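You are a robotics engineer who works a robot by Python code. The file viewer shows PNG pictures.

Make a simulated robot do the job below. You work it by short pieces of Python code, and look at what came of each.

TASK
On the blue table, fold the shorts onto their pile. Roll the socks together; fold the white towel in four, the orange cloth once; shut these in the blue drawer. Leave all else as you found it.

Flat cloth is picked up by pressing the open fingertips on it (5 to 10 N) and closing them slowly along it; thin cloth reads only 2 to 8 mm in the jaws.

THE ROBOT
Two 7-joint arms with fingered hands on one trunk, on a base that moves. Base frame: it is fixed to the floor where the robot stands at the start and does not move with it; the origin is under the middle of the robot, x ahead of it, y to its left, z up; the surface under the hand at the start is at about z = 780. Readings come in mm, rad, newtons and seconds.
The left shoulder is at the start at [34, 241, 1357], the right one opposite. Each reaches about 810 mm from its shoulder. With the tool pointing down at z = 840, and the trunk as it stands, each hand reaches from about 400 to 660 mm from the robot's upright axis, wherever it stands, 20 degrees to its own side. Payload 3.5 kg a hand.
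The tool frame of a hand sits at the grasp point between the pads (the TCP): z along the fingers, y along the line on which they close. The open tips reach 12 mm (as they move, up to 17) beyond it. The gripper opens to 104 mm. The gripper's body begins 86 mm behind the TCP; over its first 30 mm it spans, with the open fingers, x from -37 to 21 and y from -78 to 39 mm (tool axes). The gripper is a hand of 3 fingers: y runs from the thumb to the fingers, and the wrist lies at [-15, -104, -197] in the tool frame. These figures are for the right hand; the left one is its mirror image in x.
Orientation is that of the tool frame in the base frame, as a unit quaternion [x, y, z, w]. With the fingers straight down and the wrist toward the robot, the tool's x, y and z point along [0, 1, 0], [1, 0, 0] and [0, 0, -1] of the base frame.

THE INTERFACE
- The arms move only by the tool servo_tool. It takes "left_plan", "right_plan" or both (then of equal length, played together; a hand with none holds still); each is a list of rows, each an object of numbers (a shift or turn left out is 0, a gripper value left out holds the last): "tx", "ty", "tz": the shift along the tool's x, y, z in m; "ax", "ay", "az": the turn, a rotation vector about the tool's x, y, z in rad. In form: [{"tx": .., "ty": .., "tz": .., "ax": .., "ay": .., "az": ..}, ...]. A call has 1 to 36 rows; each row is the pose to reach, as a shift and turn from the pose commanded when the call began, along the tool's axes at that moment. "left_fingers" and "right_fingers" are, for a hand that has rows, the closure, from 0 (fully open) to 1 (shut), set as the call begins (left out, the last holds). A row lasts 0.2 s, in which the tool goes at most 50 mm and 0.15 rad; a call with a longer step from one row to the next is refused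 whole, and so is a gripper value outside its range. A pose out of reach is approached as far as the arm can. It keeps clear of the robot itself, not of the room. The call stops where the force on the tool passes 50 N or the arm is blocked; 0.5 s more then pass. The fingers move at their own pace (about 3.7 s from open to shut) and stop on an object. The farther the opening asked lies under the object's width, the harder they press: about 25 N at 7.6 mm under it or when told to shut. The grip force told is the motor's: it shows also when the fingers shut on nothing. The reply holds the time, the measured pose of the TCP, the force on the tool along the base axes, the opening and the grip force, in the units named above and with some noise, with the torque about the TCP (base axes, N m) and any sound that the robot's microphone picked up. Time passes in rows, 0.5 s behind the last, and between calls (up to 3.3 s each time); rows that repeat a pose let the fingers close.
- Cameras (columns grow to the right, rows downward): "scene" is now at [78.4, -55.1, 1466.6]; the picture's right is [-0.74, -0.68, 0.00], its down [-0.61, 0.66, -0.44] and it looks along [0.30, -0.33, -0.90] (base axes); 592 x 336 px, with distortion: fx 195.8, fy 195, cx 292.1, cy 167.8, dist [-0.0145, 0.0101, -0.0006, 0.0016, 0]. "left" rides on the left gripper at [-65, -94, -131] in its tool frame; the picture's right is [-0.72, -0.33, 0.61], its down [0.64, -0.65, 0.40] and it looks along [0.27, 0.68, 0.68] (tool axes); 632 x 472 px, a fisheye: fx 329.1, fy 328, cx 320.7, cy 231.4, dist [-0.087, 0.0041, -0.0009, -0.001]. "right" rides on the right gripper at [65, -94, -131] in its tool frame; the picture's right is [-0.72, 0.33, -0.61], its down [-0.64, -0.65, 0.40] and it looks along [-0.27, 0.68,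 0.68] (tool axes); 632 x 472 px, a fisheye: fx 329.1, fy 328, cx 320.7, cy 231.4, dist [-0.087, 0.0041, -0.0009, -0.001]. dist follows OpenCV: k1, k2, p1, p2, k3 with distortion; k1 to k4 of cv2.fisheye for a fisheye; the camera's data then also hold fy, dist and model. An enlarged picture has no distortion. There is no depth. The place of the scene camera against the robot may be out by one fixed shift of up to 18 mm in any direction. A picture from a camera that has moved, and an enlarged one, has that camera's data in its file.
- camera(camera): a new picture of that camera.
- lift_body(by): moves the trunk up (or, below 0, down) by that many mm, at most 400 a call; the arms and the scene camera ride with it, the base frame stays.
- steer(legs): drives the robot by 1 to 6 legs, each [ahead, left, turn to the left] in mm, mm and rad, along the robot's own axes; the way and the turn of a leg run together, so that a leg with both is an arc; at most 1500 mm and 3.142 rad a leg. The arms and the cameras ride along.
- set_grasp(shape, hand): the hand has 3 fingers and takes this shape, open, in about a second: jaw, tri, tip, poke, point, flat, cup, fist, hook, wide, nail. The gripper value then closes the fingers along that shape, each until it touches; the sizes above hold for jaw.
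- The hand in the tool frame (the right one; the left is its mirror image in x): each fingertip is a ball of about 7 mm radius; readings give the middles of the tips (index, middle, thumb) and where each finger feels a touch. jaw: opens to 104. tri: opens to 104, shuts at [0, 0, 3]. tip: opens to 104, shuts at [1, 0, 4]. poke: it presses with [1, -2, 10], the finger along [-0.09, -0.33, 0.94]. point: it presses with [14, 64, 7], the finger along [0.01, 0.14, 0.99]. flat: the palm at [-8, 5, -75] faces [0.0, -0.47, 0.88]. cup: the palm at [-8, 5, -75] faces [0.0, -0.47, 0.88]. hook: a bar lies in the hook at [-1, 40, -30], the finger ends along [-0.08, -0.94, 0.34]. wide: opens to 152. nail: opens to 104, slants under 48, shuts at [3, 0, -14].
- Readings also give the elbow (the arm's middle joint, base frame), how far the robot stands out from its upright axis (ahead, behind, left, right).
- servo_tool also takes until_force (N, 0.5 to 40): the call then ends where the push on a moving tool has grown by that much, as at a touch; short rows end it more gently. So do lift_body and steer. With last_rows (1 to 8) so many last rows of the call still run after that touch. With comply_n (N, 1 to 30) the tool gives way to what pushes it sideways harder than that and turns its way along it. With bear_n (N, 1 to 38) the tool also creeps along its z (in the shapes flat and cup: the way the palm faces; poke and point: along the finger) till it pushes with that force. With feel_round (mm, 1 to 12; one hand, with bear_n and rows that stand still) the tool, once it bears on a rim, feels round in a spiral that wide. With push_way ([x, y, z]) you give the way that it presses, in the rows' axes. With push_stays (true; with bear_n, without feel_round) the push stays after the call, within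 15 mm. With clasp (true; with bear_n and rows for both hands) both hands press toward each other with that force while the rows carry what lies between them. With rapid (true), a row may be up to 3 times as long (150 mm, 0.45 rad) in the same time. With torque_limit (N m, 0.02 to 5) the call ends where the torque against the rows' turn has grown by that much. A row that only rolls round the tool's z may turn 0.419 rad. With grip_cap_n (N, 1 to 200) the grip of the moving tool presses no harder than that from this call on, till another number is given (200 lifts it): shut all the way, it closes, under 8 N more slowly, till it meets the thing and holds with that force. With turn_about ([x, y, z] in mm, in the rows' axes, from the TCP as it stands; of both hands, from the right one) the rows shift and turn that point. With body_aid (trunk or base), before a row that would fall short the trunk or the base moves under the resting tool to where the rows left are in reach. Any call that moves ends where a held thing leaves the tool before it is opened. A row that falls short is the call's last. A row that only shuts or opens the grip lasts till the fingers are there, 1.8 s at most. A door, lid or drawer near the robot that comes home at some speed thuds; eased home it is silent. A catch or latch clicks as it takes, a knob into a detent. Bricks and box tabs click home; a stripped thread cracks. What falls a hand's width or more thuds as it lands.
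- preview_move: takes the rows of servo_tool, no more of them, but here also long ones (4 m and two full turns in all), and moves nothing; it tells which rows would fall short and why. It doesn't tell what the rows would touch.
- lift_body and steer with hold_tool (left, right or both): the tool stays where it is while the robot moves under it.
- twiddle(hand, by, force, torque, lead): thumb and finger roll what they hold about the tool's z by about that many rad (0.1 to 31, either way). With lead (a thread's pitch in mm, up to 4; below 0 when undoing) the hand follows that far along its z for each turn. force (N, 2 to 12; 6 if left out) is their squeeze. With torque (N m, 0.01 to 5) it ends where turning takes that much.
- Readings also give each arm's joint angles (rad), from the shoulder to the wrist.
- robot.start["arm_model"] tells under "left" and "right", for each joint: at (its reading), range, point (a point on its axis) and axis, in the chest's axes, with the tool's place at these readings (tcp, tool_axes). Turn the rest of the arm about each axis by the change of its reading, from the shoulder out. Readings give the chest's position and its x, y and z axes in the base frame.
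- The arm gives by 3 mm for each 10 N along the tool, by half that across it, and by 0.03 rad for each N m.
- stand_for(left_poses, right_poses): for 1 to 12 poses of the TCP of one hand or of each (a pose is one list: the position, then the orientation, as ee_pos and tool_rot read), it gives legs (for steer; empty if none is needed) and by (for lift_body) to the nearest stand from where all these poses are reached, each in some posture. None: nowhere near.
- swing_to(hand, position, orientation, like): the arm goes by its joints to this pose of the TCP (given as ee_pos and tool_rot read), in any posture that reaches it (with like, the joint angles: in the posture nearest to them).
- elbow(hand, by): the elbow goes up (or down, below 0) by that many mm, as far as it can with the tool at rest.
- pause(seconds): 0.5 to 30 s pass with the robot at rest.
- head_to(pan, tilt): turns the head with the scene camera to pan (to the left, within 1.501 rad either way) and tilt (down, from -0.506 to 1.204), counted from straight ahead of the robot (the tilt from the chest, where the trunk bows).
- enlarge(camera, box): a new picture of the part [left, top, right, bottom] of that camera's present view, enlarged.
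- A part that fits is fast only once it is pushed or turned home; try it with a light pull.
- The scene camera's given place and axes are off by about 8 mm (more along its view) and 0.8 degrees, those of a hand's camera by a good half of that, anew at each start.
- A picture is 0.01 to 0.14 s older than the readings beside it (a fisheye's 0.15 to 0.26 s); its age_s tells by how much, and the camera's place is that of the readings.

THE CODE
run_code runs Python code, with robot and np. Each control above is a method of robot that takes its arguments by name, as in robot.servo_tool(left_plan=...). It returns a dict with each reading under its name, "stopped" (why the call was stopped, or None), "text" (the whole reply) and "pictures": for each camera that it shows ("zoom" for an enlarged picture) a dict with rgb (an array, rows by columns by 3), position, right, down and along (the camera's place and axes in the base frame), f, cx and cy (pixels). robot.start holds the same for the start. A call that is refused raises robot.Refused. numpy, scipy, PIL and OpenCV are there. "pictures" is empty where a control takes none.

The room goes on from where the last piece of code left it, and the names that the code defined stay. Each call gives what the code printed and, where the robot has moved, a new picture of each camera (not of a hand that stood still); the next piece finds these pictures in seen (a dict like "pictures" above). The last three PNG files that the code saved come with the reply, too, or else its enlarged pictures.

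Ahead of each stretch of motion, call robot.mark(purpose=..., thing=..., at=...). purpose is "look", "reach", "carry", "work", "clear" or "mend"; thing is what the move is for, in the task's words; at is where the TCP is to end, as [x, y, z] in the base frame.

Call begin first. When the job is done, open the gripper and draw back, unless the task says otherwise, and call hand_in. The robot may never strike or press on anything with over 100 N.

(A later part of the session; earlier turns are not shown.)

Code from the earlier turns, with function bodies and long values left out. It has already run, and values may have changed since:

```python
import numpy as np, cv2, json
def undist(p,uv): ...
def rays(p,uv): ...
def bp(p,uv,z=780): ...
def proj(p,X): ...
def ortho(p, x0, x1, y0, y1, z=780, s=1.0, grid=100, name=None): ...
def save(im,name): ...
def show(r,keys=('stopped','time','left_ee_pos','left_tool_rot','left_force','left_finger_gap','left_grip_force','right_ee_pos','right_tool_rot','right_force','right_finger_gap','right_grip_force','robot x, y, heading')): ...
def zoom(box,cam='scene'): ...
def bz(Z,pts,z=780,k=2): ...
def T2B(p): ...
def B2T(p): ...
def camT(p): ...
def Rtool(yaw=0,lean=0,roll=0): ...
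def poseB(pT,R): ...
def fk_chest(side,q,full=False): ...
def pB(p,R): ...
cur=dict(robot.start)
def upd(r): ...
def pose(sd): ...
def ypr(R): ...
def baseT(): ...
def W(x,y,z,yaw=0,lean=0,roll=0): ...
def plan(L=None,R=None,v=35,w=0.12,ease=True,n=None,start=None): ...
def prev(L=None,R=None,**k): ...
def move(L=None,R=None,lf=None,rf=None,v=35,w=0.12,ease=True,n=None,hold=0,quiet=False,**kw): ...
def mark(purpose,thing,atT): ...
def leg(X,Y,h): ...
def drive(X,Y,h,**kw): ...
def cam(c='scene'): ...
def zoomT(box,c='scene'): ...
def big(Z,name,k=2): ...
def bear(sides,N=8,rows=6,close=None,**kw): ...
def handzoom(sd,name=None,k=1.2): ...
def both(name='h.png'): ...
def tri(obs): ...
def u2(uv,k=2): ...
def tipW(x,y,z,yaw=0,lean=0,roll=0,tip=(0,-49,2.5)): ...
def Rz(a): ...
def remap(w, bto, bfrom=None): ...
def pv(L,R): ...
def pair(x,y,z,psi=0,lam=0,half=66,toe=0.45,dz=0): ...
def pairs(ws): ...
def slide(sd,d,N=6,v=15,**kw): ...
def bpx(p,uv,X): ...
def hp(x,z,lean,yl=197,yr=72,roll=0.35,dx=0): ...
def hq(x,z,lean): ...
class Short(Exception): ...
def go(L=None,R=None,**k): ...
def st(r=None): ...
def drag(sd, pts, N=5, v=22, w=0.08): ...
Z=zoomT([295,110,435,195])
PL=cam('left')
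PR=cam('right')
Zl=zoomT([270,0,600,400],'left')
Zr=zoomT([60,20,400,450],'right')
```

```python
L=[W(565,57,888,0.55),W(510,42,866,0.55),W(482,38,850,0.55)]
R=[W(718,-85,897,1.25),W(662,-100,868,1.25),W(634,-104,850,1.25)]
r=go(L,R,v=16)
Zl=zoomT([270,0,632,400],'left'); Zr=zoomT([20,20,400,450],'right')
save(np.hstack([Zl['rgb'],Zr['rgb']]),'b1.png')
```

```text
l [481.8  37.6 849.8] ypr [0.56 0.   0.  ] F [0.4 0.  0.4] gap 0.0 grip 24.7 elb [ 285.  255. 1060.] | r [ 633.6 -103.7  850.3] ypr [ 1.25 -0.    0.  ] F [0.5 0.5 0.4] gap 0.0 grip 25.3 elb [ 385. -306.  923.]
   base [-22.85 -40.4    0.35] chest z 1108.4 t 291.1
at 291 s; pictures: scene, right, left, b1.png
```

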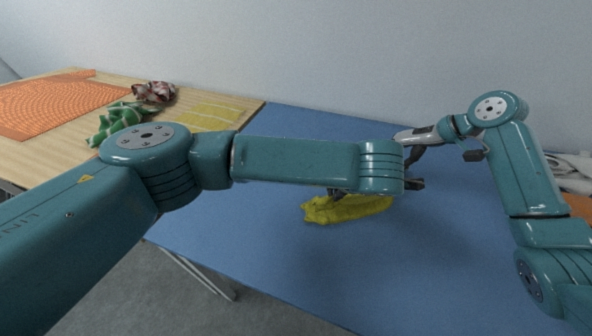

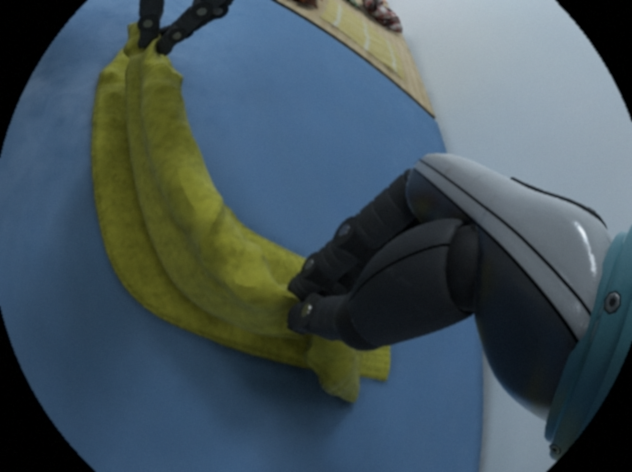

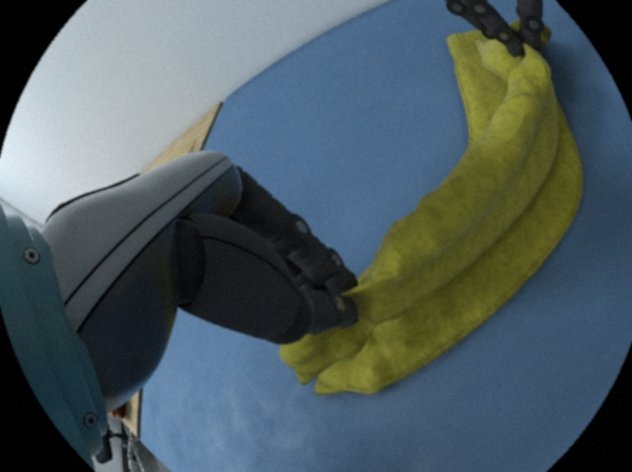

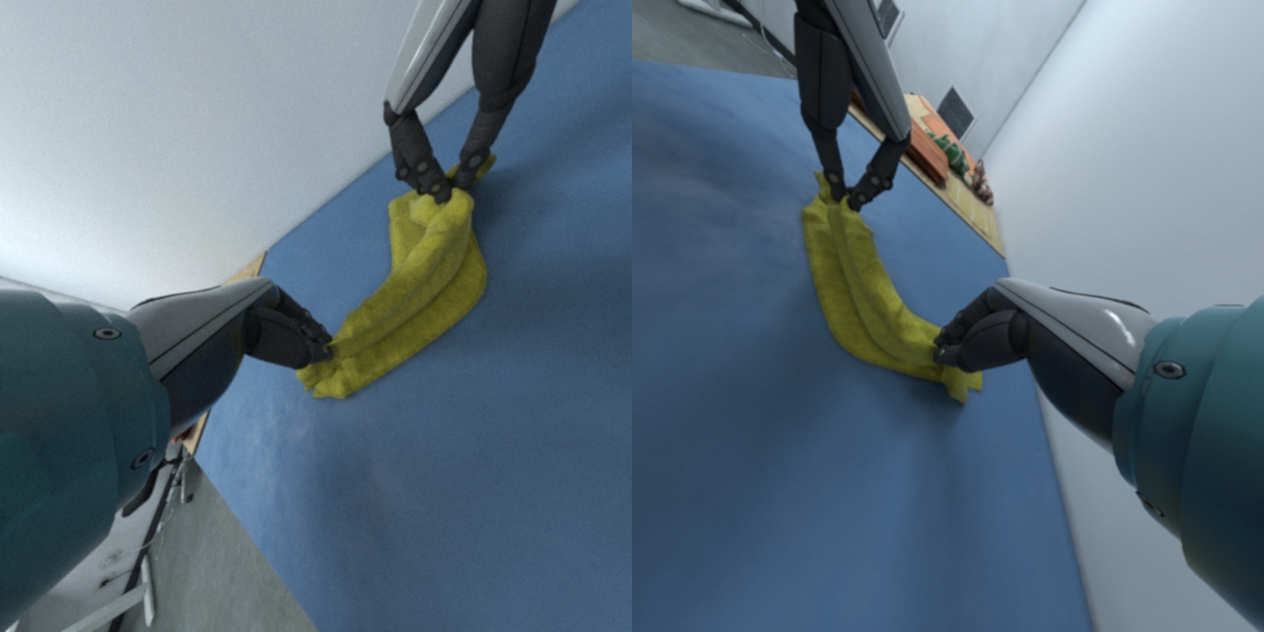

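```python
r=go([W(473,42,830,0.55),W(472,57,805,0.55)],[W(626,-99,830,1.25),W(624,-84,805,1.25)],v=12)
r=bear(['left','right'],4,rows=5)
r=bear(['left','right'],4,rows=8,close=0.55)
mark('clear','the socks',[600,-150,880])
r=go([W(470,60,835,0.5),W(440,140,880,0.0)],[W(622,-88,835,1.2),W(570,-200,885,0.7)],v=40)
Z=zoomT([230,130,450,260]); big(Z,'b0.png')
ortho(Z,350,850,-250,200,s=1.8,z=786,grid=50,name='o1.png');
```

```text
l [472.1  56.4 804.6] ypr [ 0.55 -0.   -0.  ] F [-0.2 -0.6  0.5] gap 0.0 grip 24.9 elb [ 274.  276. 1026.] | r [624.1 -83.9 804.3] ypr [ 1.25  0.   -0.  ] F [0.6 0.1 0.6] gap 0.0 grip 25.2 elb [ 368. -299.  902.]
   base [-22.85 -40.4    0.35] chest z 1108.3 t 293.1
l [472.2  56.5 800.3] ypr [ 0.55 -0.   -0.  ] F [ 0.2 -0.5  0.9] gap 0.0 grip 25.2 elb [ 274.  276. 1024.] | r [624.1 -83.9 801.6] ypr [ 1.25  0.   -0.  ] F [0.2 0.4 1.4] gap 0.0 grip 24.7 elb [ 367. -300.  901.]
   base [-22.85 -40.4    0.35] chest z 1108.3 t 294.6
l [472.6  56.9 793.3] ypr [ 0.55  0.   -0.01] F [-0.6 -0.   4.8] gap 46.7 grip 0.1 elb [ 273.  275. 1020.] | r [624.  -83.9 795.9] ypr [ 1.25  0.   -0.  ] F [0.3 1.  0.9] gap 46.4 grip 0.1 elb [ 365. -299.  899.]
   base [-22.85 -40.4    0.35] chest z 1108.4 t 297.8
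l [439.6 139.3 879.3] ypr [ 0.01 -0.   -0.  ] F [-0.3 -0.3  0.2] gap 47.1 grip 0.1 elb [ 219.  409. 1070.] | r [ 570.  -199.8  885.1] ypr [ 0.69 -0.   -0.  ] F [0.3 0.3 0.2] gap 46.4 grip 0.0 elb [ 317. -379.  896.]
   base [-22.85 -40.4    0.35] chest z 1108.8 t 300.4
at 300 s; pictures: scene, right, left, b0.png, o1.png
```

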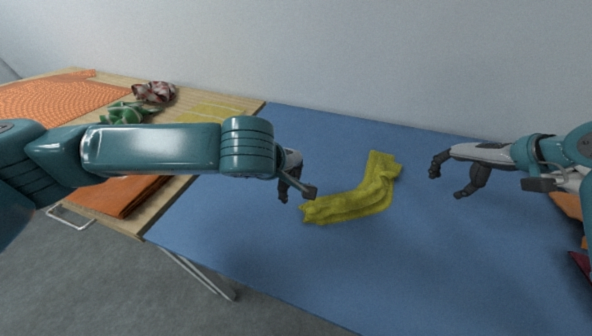

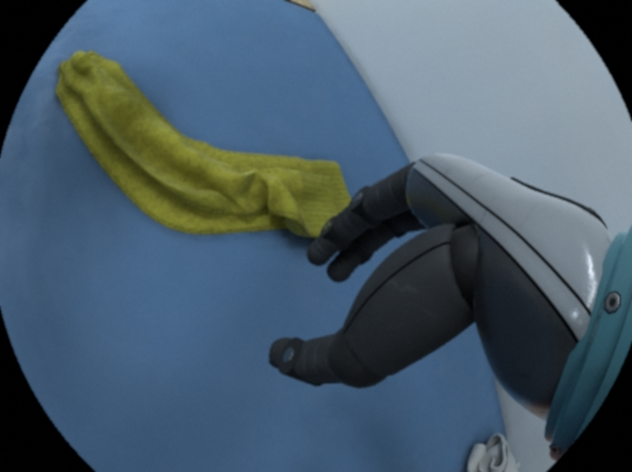

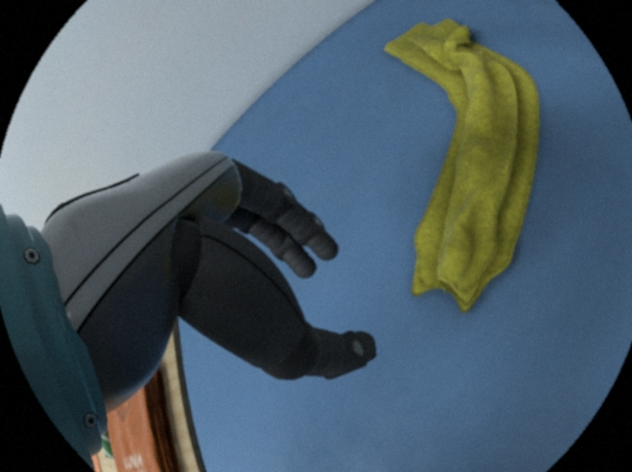

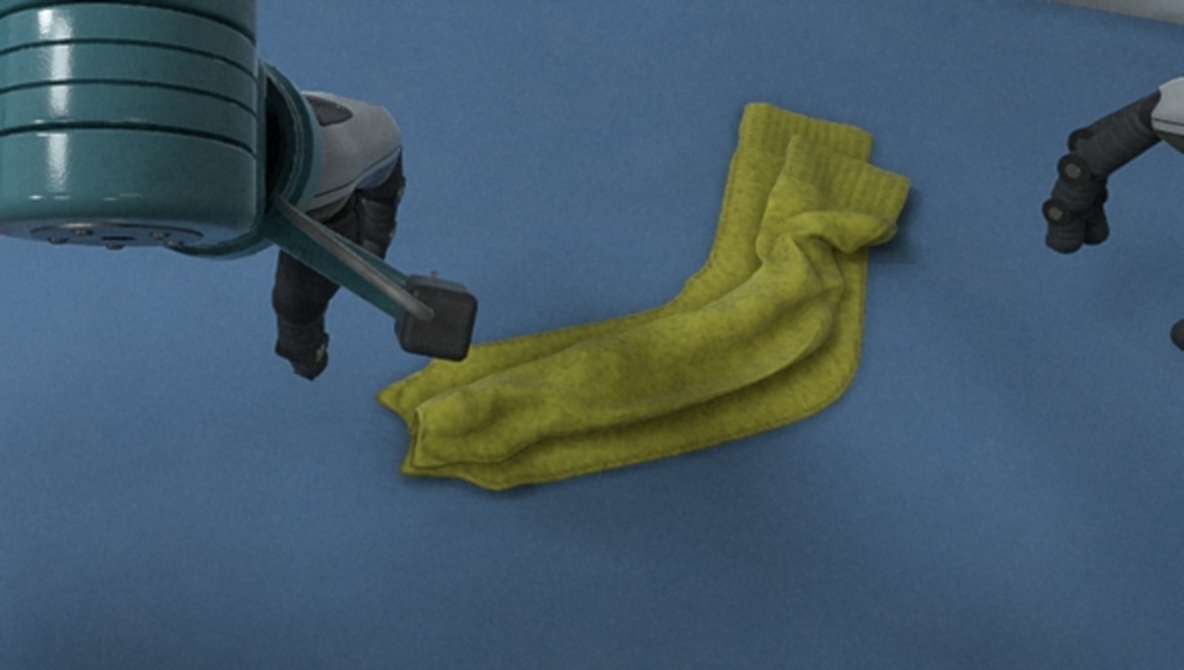

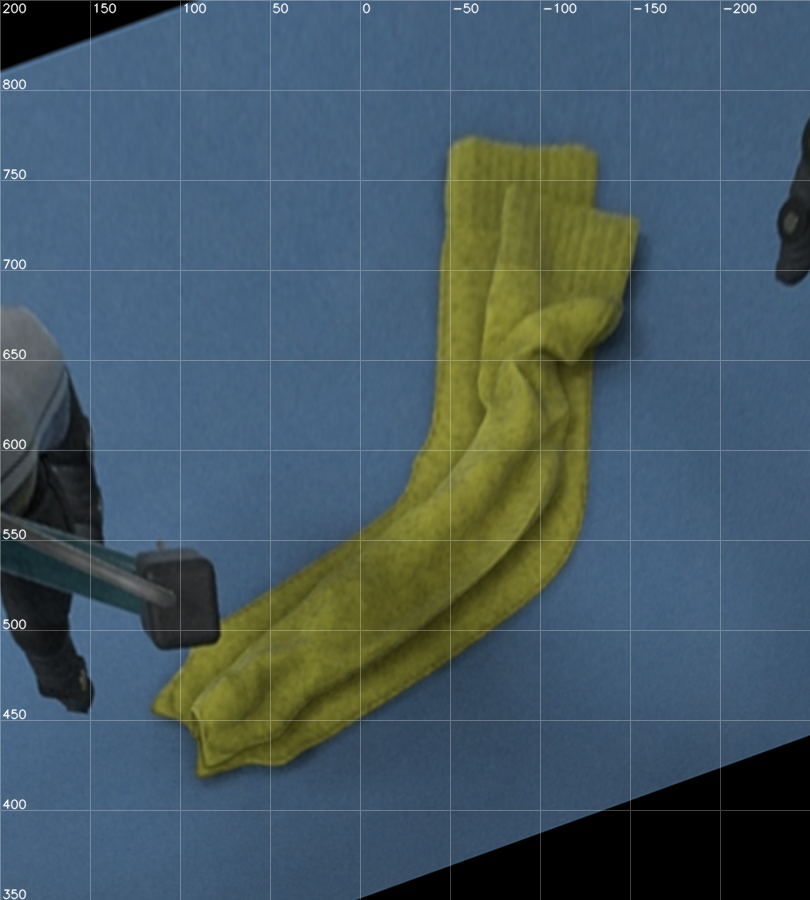

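```python
mark('reach','the socks',[492,12,797])
r=drive(-205,-30,0.0)
r=go([W(470,8,860,-0.45),W(491,12,812,-0.55)],[W(300,-400,900,0.35),W(300,-400,905,0.3,0.1)],v=40,lf=0.65)
r=bear(['left'],6,rows=12)
mark('carry','the socks',[278,66,797])
r=drag('left',[(430,48,0.25),(352,66,0.56)],N=6,v=14)
Z=zoomT([170,120,390,260]); big(Z,'b0.png')
ortho(Z,200,750,-200,300,s=1.6,z=786,grid=50,name='o1.png');
```

```text
l [289.2 -20.9 879.6] ypr [-0.34 -0.   -0.  ] F [0.  0.  0.3] gap 47.1 grip 0.1 elb [ 175.  307. 1070.] | r [ 295.7 -383.9  885.4] ypr [ 0.34 -0.   -0.  ] F [0.8 0.2 0.2] gap 46.4 grip 0.1 elb [  -3. -466.  896.]
   base [-204.04  -35.44    0.  ] chest z 1108.9 t 302.1
l [491.3  12.3 811.3] ypr [-0.55 -0.   -0.  ] F [-0.7 -0.1  0. ] gap 35.7 grip 0.0 elb [ 184.  241. 1038.] | r [ 300.5 -399.6  904.9] ypr [0.3 0.1 0. ] F [ 0.7 -0.5  0.7] gap 46.4 grip 0.1 elb [ -11. -469.  895.]
   base [-204.62  -35.33    0.  ] chest z 1109.1 t 304.9
l [491.9  12.1 796.3] ypr [-0.55  0.    0.  ] F [0.1 1.2 6.3] gap 36.9 grip 0.1 elb [ 183.  238. 1029.] | r [ 300.  -399.5  904.9] ypr [0.3 0.1 0. ] F [ 0.6 -0.2  0.6] gap 46.4 grip 0.1 elb [ -11. -468.  894.]
   base [-204.62  -35.33    0.  ] chest z 1109.2 t 308.0
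l [353.2  65.  795.2] ypr [0.01 0.01 0.  ] F [ 1.5 -0.4  6.9] gap 29.3 grip 0.7 elb [ 144.  339. 1004.] | r [ 300.1 -399.7  904.9] ypr [0.3 0.1 0. ] F [ 0.7 -0.5  0.7] gap 46.4 grip 0.0 elb [ -11. -468.  894.]
   base [-204.62  -35.33    0.  ] chest z 1109.2 t 311.3
at 312 s; pictures: scene, right, left, b0.png, o1.png
```

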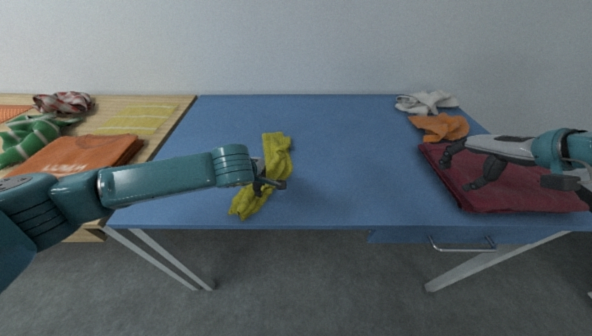

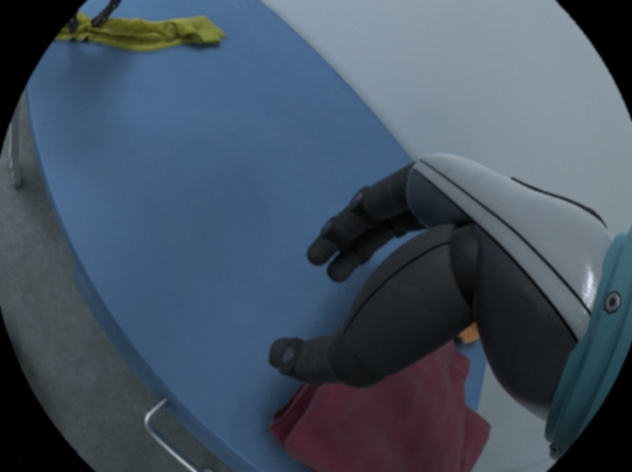

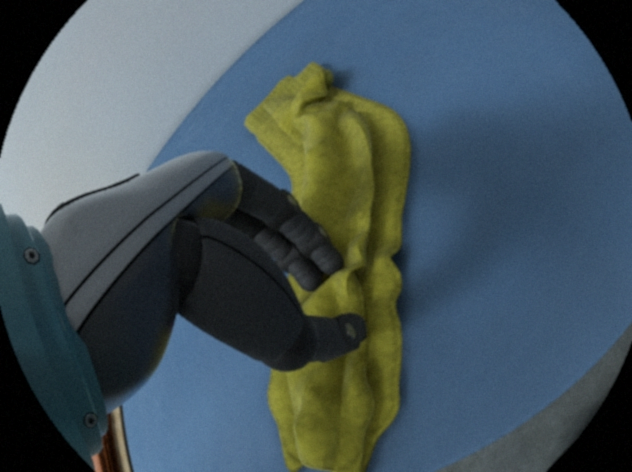

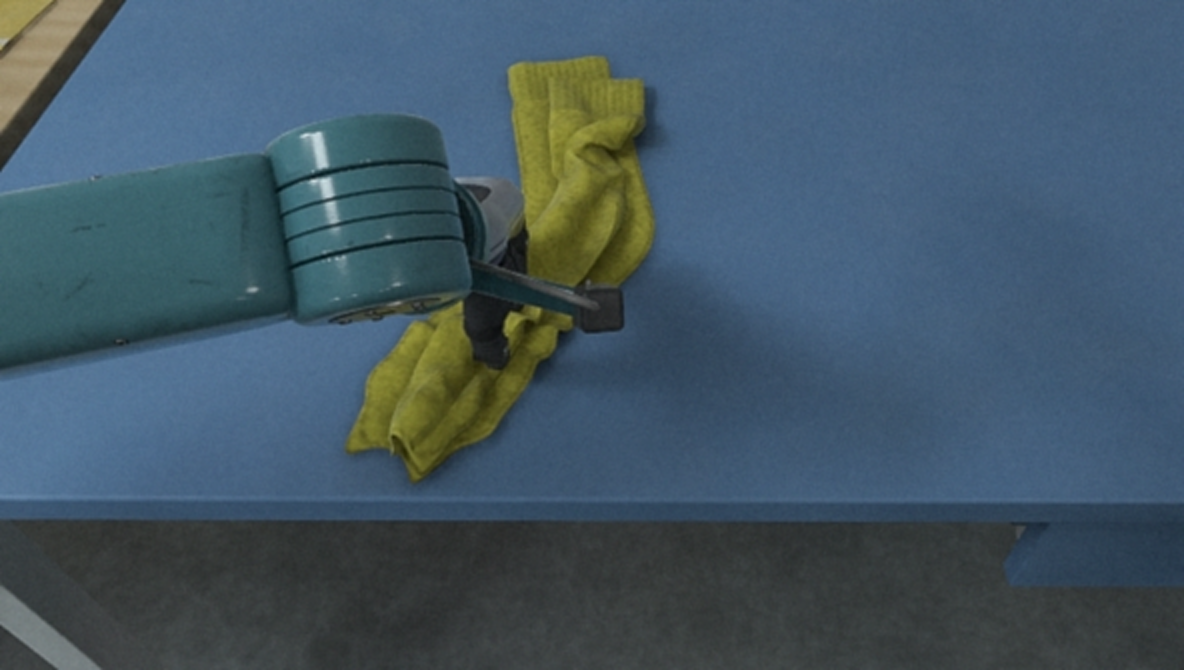

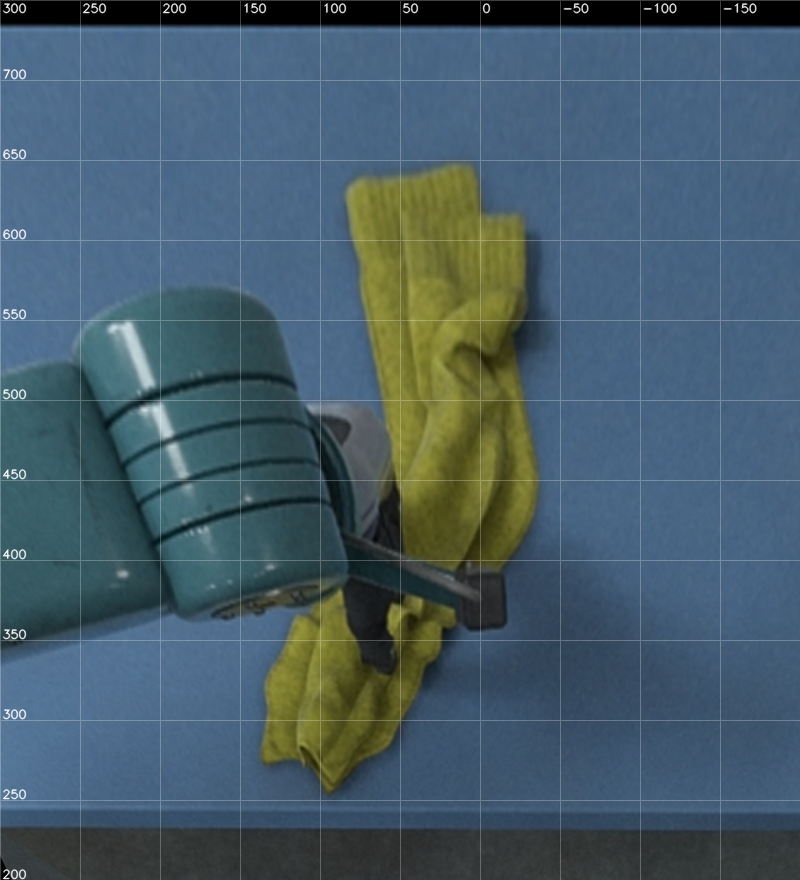

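```python
r=drive(-281,-35,0.0)
p,_=pose('left')
mark('reach','the socks',[205,105,792])
L=[W(p[0],p[1],835,0),W(225,110,855,-0.3,0.25),W(165,135,815,-0.5,0.75),W(150,138,785,-0.55,1.3)]
r=go(L,None,v=35,w=0.13,lf=0.2)
Z=zoomT([170,120,390,260]); big(Z,'b0.png')
Zl=zoomT([260,140,520,420],'left'); big(Zl,'b1.png',1.3)
ortho(Z,150,700,-200,300,s=1.6,z=786,grid=50,name='o1.png');
```

```text
l [274.9  65.3 795.1] ypr [0.01 0.01 0.  ] F [-2.  -0.3  6.3] gap 28.9 grip 0.5 elb [  67.  340. 1004.] | r [ 223.3 -399.5  905.1] ypr [0.3 0.1 0. ] F [-0.1 -0.1  0.3] gap 46.4 grip 0.0 elb [ -88. -469.  894.]
   base [-283.49  -33.82    0.  ] chest z 1109.2 t 315.7
l [149.8 137.9 785. ] ypr [-0.55  1.3  -0.01] F [ 3.3  2.7 -2.5] gap 84.4 grip 0.1 elb [-120.  445.  930.] | r [ 223.5 -399.6  904.9] ypr [0.3 0.1 0. ] F [0.  0.  0.1] gap 46.4 grip 0.1 elb [ -88. -469.  895.]
   base [-283.84  -33.74    0.  ] chest z 1109.1 t 319.8
at 320 s; pictures: scene, right, left, b0.png, b1.png, o1.png
```

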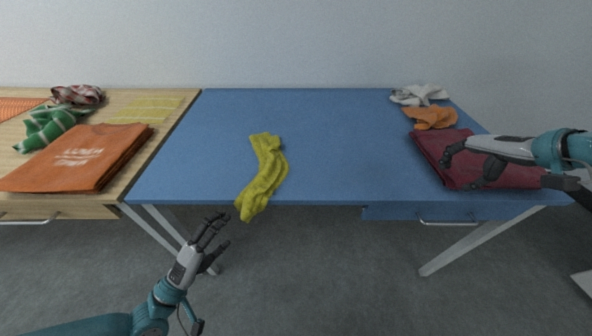

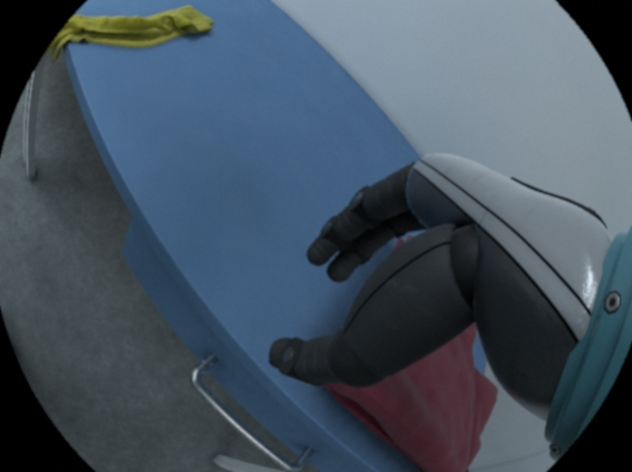

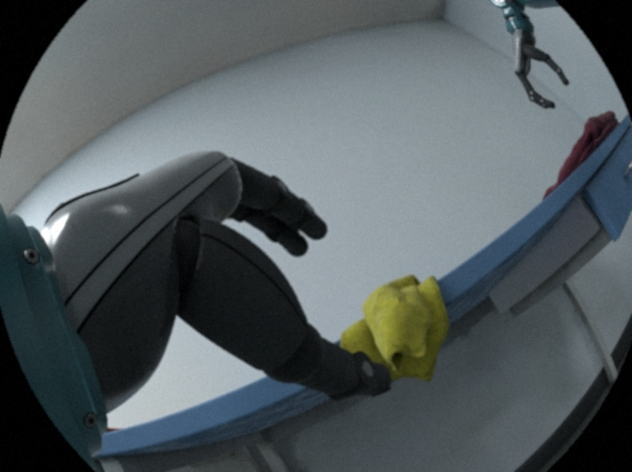

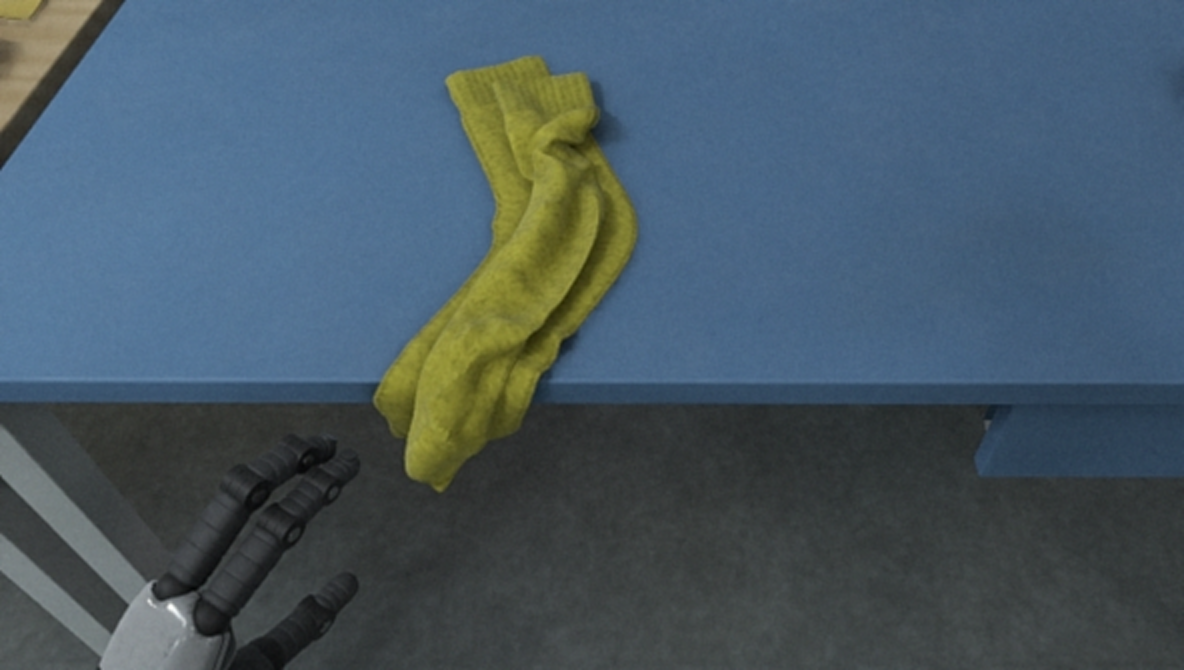

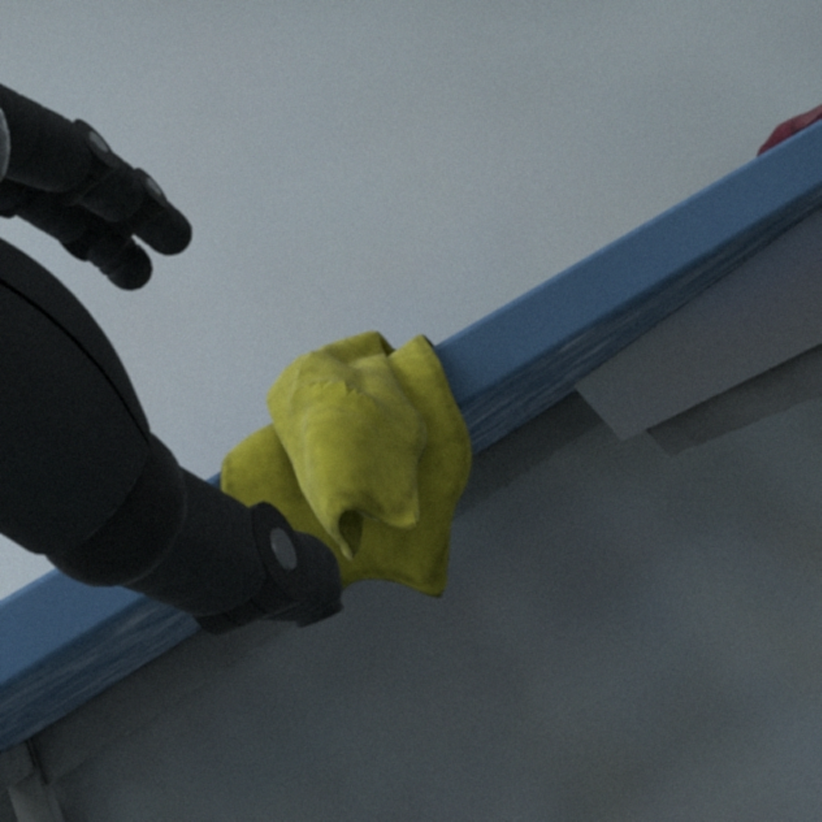

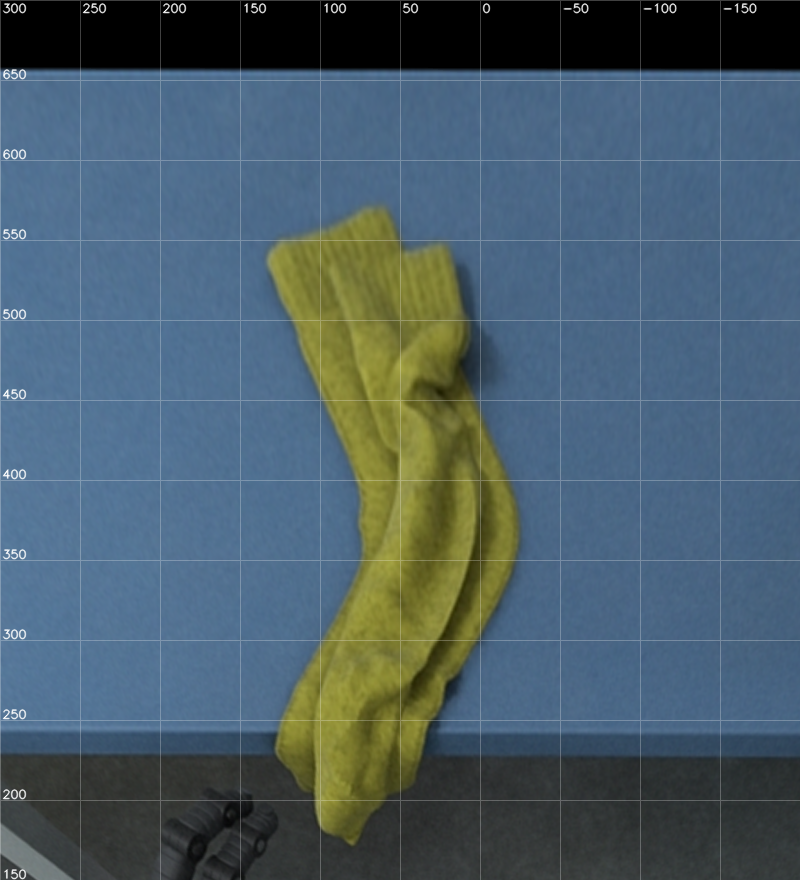

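```python
Zr=zoomT([30,10,110,80],'right'); big(Zr,'b0.png',1.3)
print('B tip',tri([(Z,u2([441,490])),(Zl,u2([415,525],1.3))]))
print('table edge line',bpx(Zl,u2([[440,345],[470,450],[220,475],[580,385]],1.3),238).round())
for X in(205,215,225,232): print(X,bpx(Zl,u2([[443,596],[345,585]],1.3),X).round().tolist(),proj(Zr,bpx(Zl,u2([[443,596]],1.3),X))*1.3)
```

```text
B tip (array([204.4,  95. , 728.7]), [1.3, 1.3])
table edge line [[238.  37. 776.]
 [238.  53. 739.]
 [238. 135. 775.]
 [238.   3. 738.]]
205 [[205.0, 101.0, 711.0], [205.0, 123.0, 726.0]] [[229.33802871 610.3144141 ]]
215 [[215.0, 98.0, 710.0], [215.0, 121.0, 726.0]] [[272.16713685 625.98478523]]
225 [[225.0, 95.0, 709.0], [225.0, 120.0, 726.0]] [[312.31775787 640.67514793]]
232 [[232.0, 93.0, 708.0], [232.0, 118.0, 726.0]] [[338.96116287 650.42347244]]
at 320 s; pictures: b0.png
```

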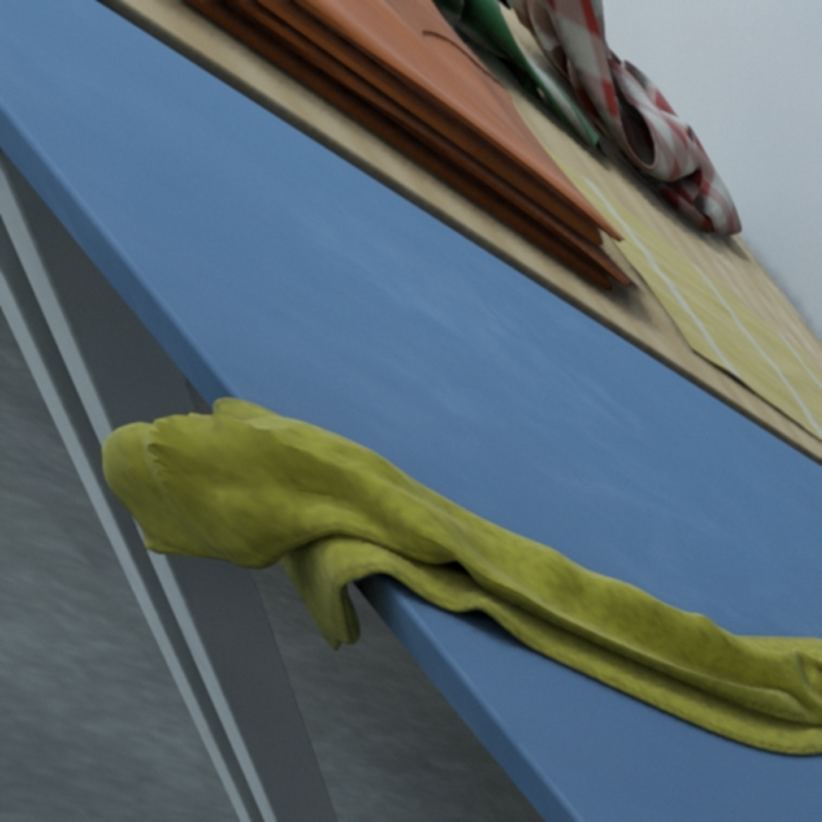

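```python
TH_=(0,-59,2)
L=[tipW(175,137,712,-0.45,1.55,tip=TH_),tipW(215,118,703,-0.45,1.72,tip=TH_),tipW(256,99,704,-0.45,1.75,tip=TH_)]
r=go(L,None,v=16,w=0.08,lf=0.0)
Zl=zoomT([260,140,520,460],'left'); Zr=zoomT([30,10,130,110],'right'); save(np.hstack([Zl['rgb'],Zr['rgb']]),'b1.png')
```

```text
l [244.9 104.5 761.4] ypr [ 2.68  1.4  -3.13] F [ 3.8  2.4 -3.5] gap 95.4 grip 0.0 elb [-50. 287. 846.] | r [ 223.5 -399.7  904.8] ypr [0.3 0.1 0. ] F [ 0.6 -0.2  0.4] gap 46.4 grip 0.1 elb [ -88. -469.  894.]
   base [-283.84  -33.74    0.  ] chest z 1109.1 t 322.6
at 323 s; pictures: scene, left, b1.png
```

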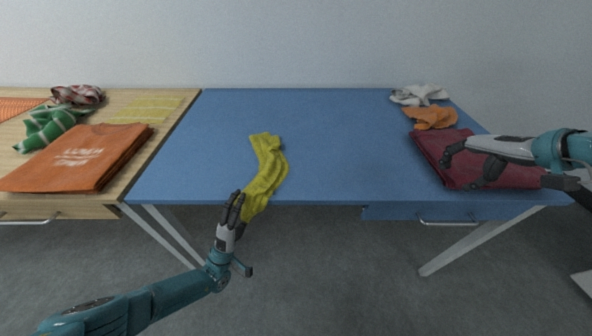

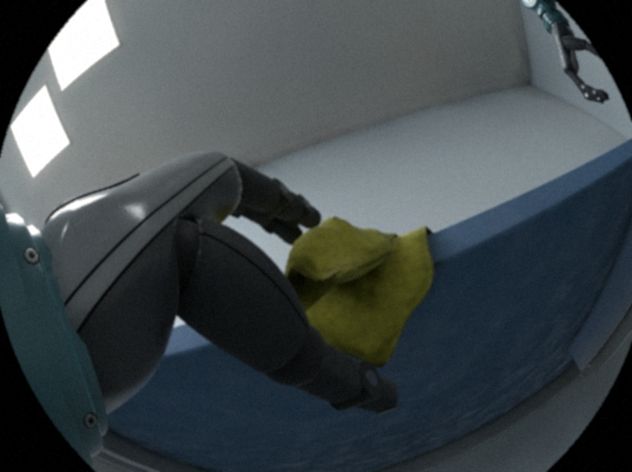

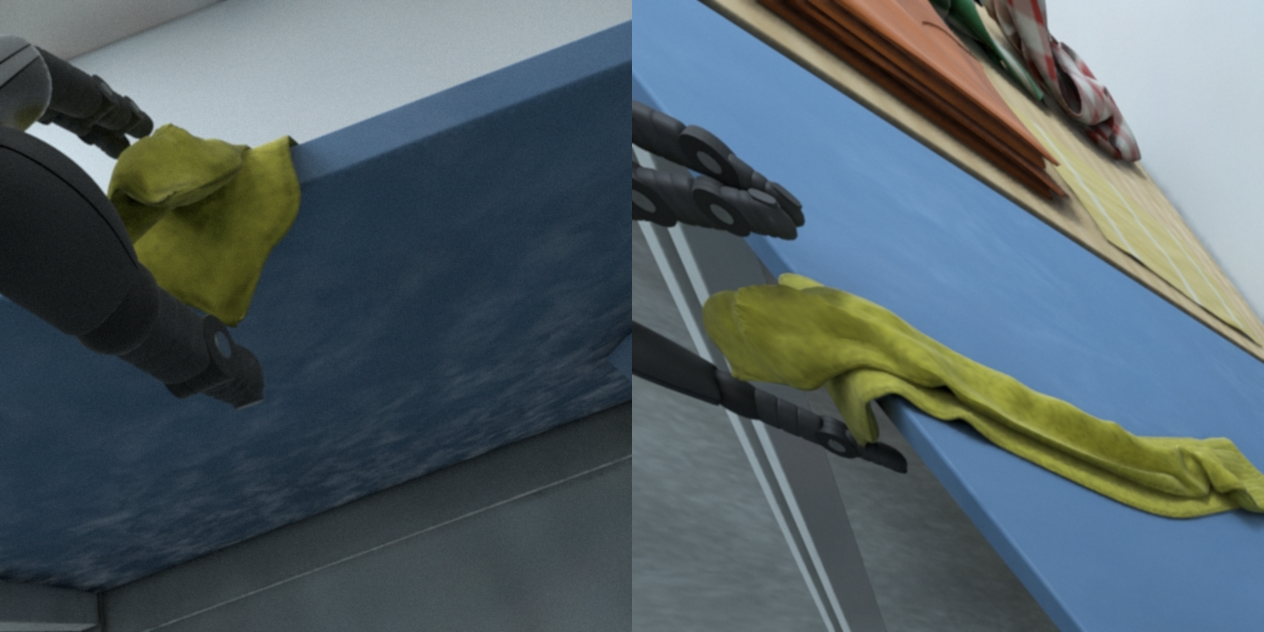

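```python
L=[tipW(248,102,722,-0.45,1.75,tip=TH_),tipW(224,104,735,-0.45,1.7,tip=TH_),tipW(210,105,752,-0.45,1.62,tip=TH_)]
r=go(L,None,v=9,w=0.05)
Zl=zoomT([260,140,520,460],'left'); Zr=zoomT([30,10,130,110],'right'); save(np.hstack([Zl['rgb'],Zr['rgb']]),'b1.png')
```

```text
l [204.7 106.8 809.8] ypr [2.75 1.52 3.09] F [ 4.3  2.2 -3.2] gap 95.4 grip 0.0 elb [-84. 377. 876.] | r [ 223.6 -399.5  904.8] ypr [0.3 0.1 0. ] F [ 0.5 -0.1  0.3] gap 46.4 grip 0.2 elb [ -88. -469.  894.]
   base [-283.84  -33.74    0.  ] chest z 1109.1 t 328.0
at 329 s; pictures: scene, left, b1.png
```

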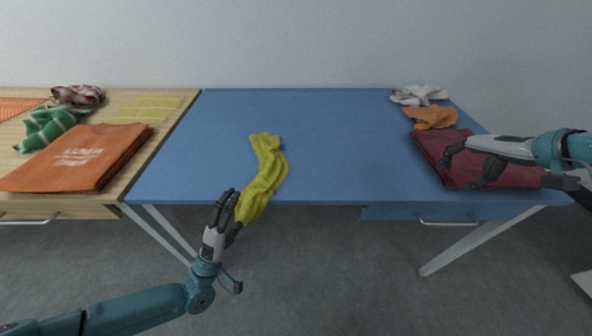

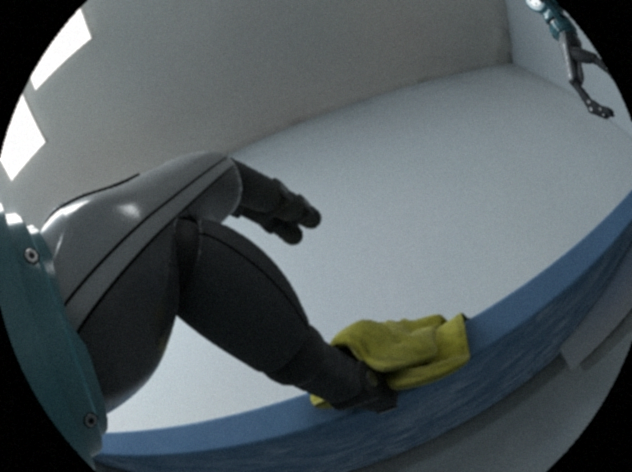

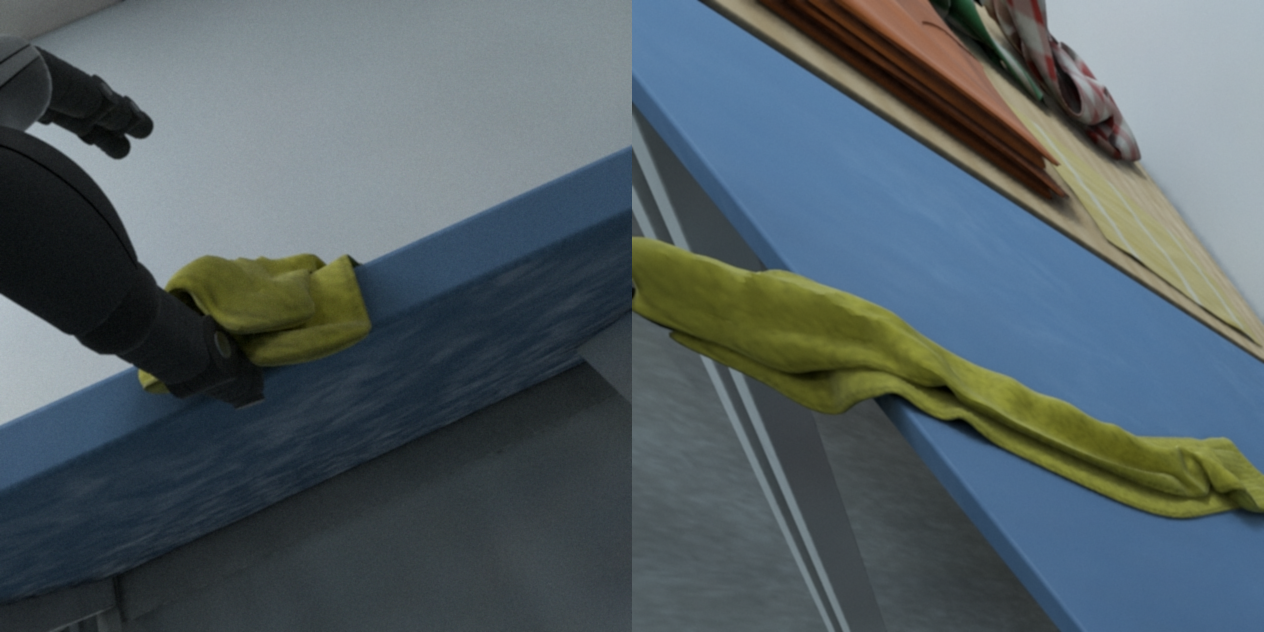

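```python
r=move([W(205,103,786,-0.45,1.5)],None,n=19,ease=False,hold=2,lf=1.0)
print(cur['left_fingertips'])
Zl=zoomT([260,140,520,420],'left'); Zr=zoomT([10,0,130,110],'right'); save(np.hstack([Zl['rgb'],Zr['rgb']]),'b1.png')
Z=zoomT([190,125,330,250]); big(Z,'b0.png')
```

```text
l [205.3 102.9 785.8] ypr [-0.42  1.5  -0.03] F [ 3.6  1.9 -3. ] gap 0.0 grip 25.0 elb [-88. 382. 878.] | r [ 223.5 -399.6  904.8] ypr [0.3 0.1 0. ] F [ 0.6 -0.3  0.5] gap 46.4 grip 0.2 elb [ -88. -469.  894.]
   base [-283.84  -33.74    0.  ] chest z 1109.1 t 334.9
[[-7.2, 3.0, 3.5], [11.1, 2.5, 3.5], [0.1, -9.9, 3.3]]
at 335 s; pictures: scene, left, b1.png, b0.png
```

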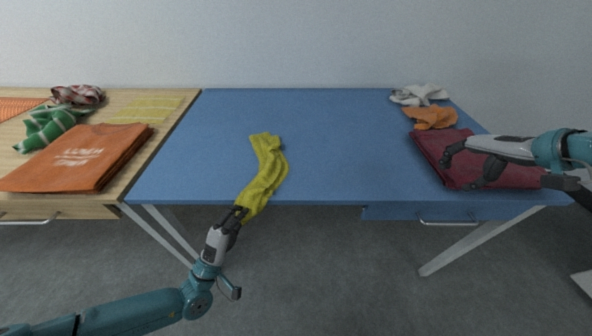

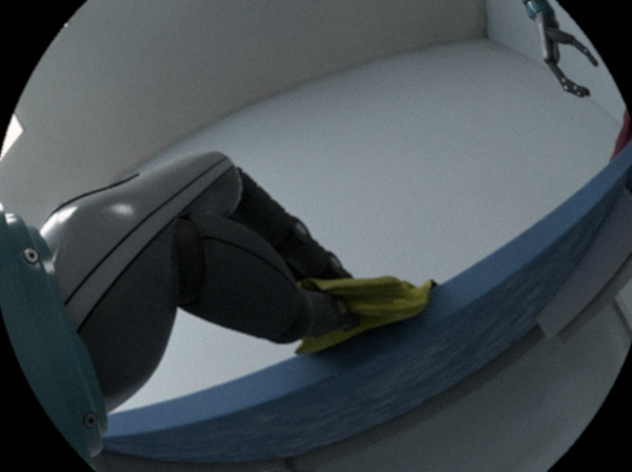

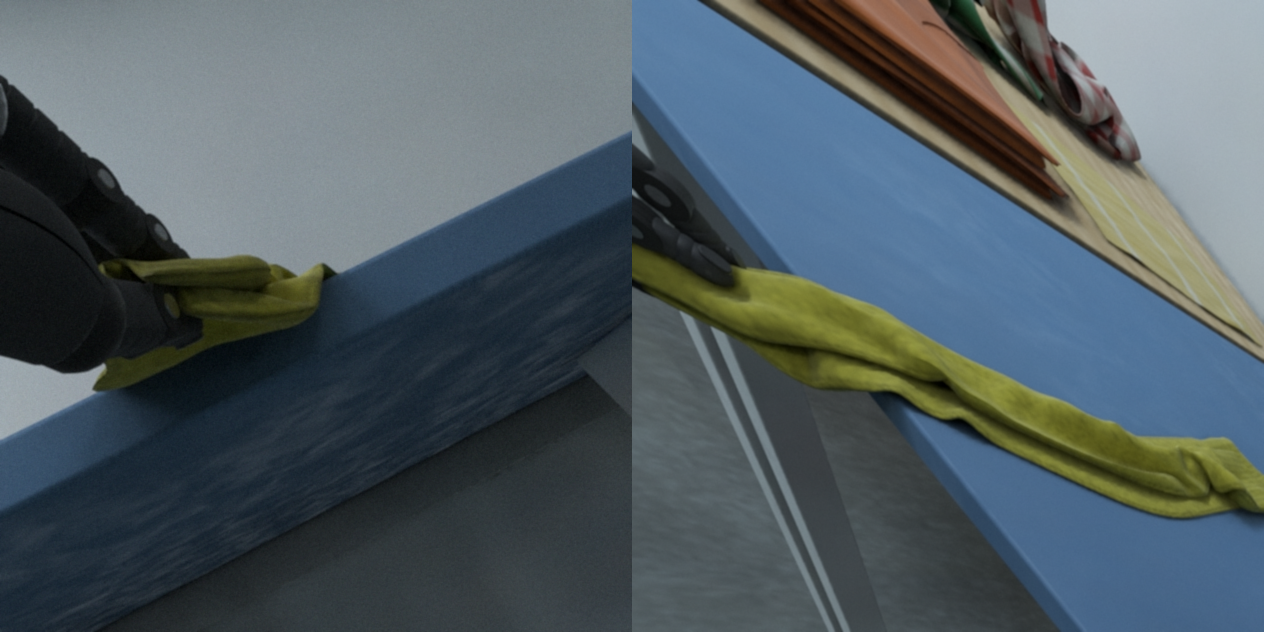

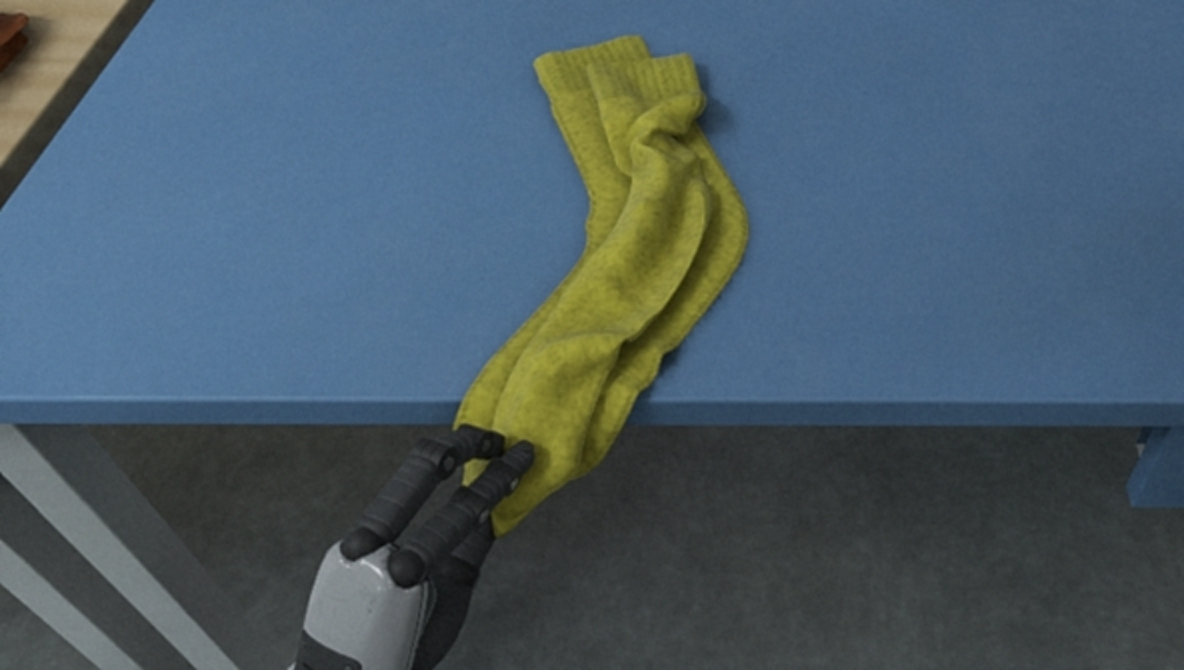

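```python
def U(u,z,lean,o=(207,102),yaw=-0.47,side=0): 
    return W(o[0]+u*np.cos(yaw)-side*np.sin(yaw),o[1]+u*np.sin(yaw)+side*np.cos(yaw),z,yaw,lean)
mark('work','the socks',U(55,810,0)[0])
L=[U(2,812,1.1),U(20,827,0.4),U(44,820,-0.3),U(56,811,-0.7)]
r=go(L,None,v=20,w=0.13)
def views(zb=[190,110,330,235],rb=[20,0,150,90],lb=[250,170,470,420]):
    global Z,Zl,Zr
    Zl=zoomT(lb,'left'); Zr=zoomT(rb,'right'); save(np.hstack([Zl['rgb'],Zr['rgb']]),'b1.png')
    Z=zoomT(zb); big(Z,'b0.png')
views()
```

```text
l [256.5  76.5 811.4] ypr [-0.47 -0.7   0.  ] F [-1.  -0.9  1.6] gap 0.0 grip 24.9 elb [ 108.  264. 1061.] | r [ 223.5 -399.7  904.9] ypr [0.3 0.1 0. ] F [ 0.4 -0.2  0.8] gap 46.4 grip 0.0 elb [ -88. -469.  894.]
   base [-283.84  -33.74    0.  ] chest z 1109.0 t 339.5
at 341 s; pictures: scene, left, b1.png, b0.png
```

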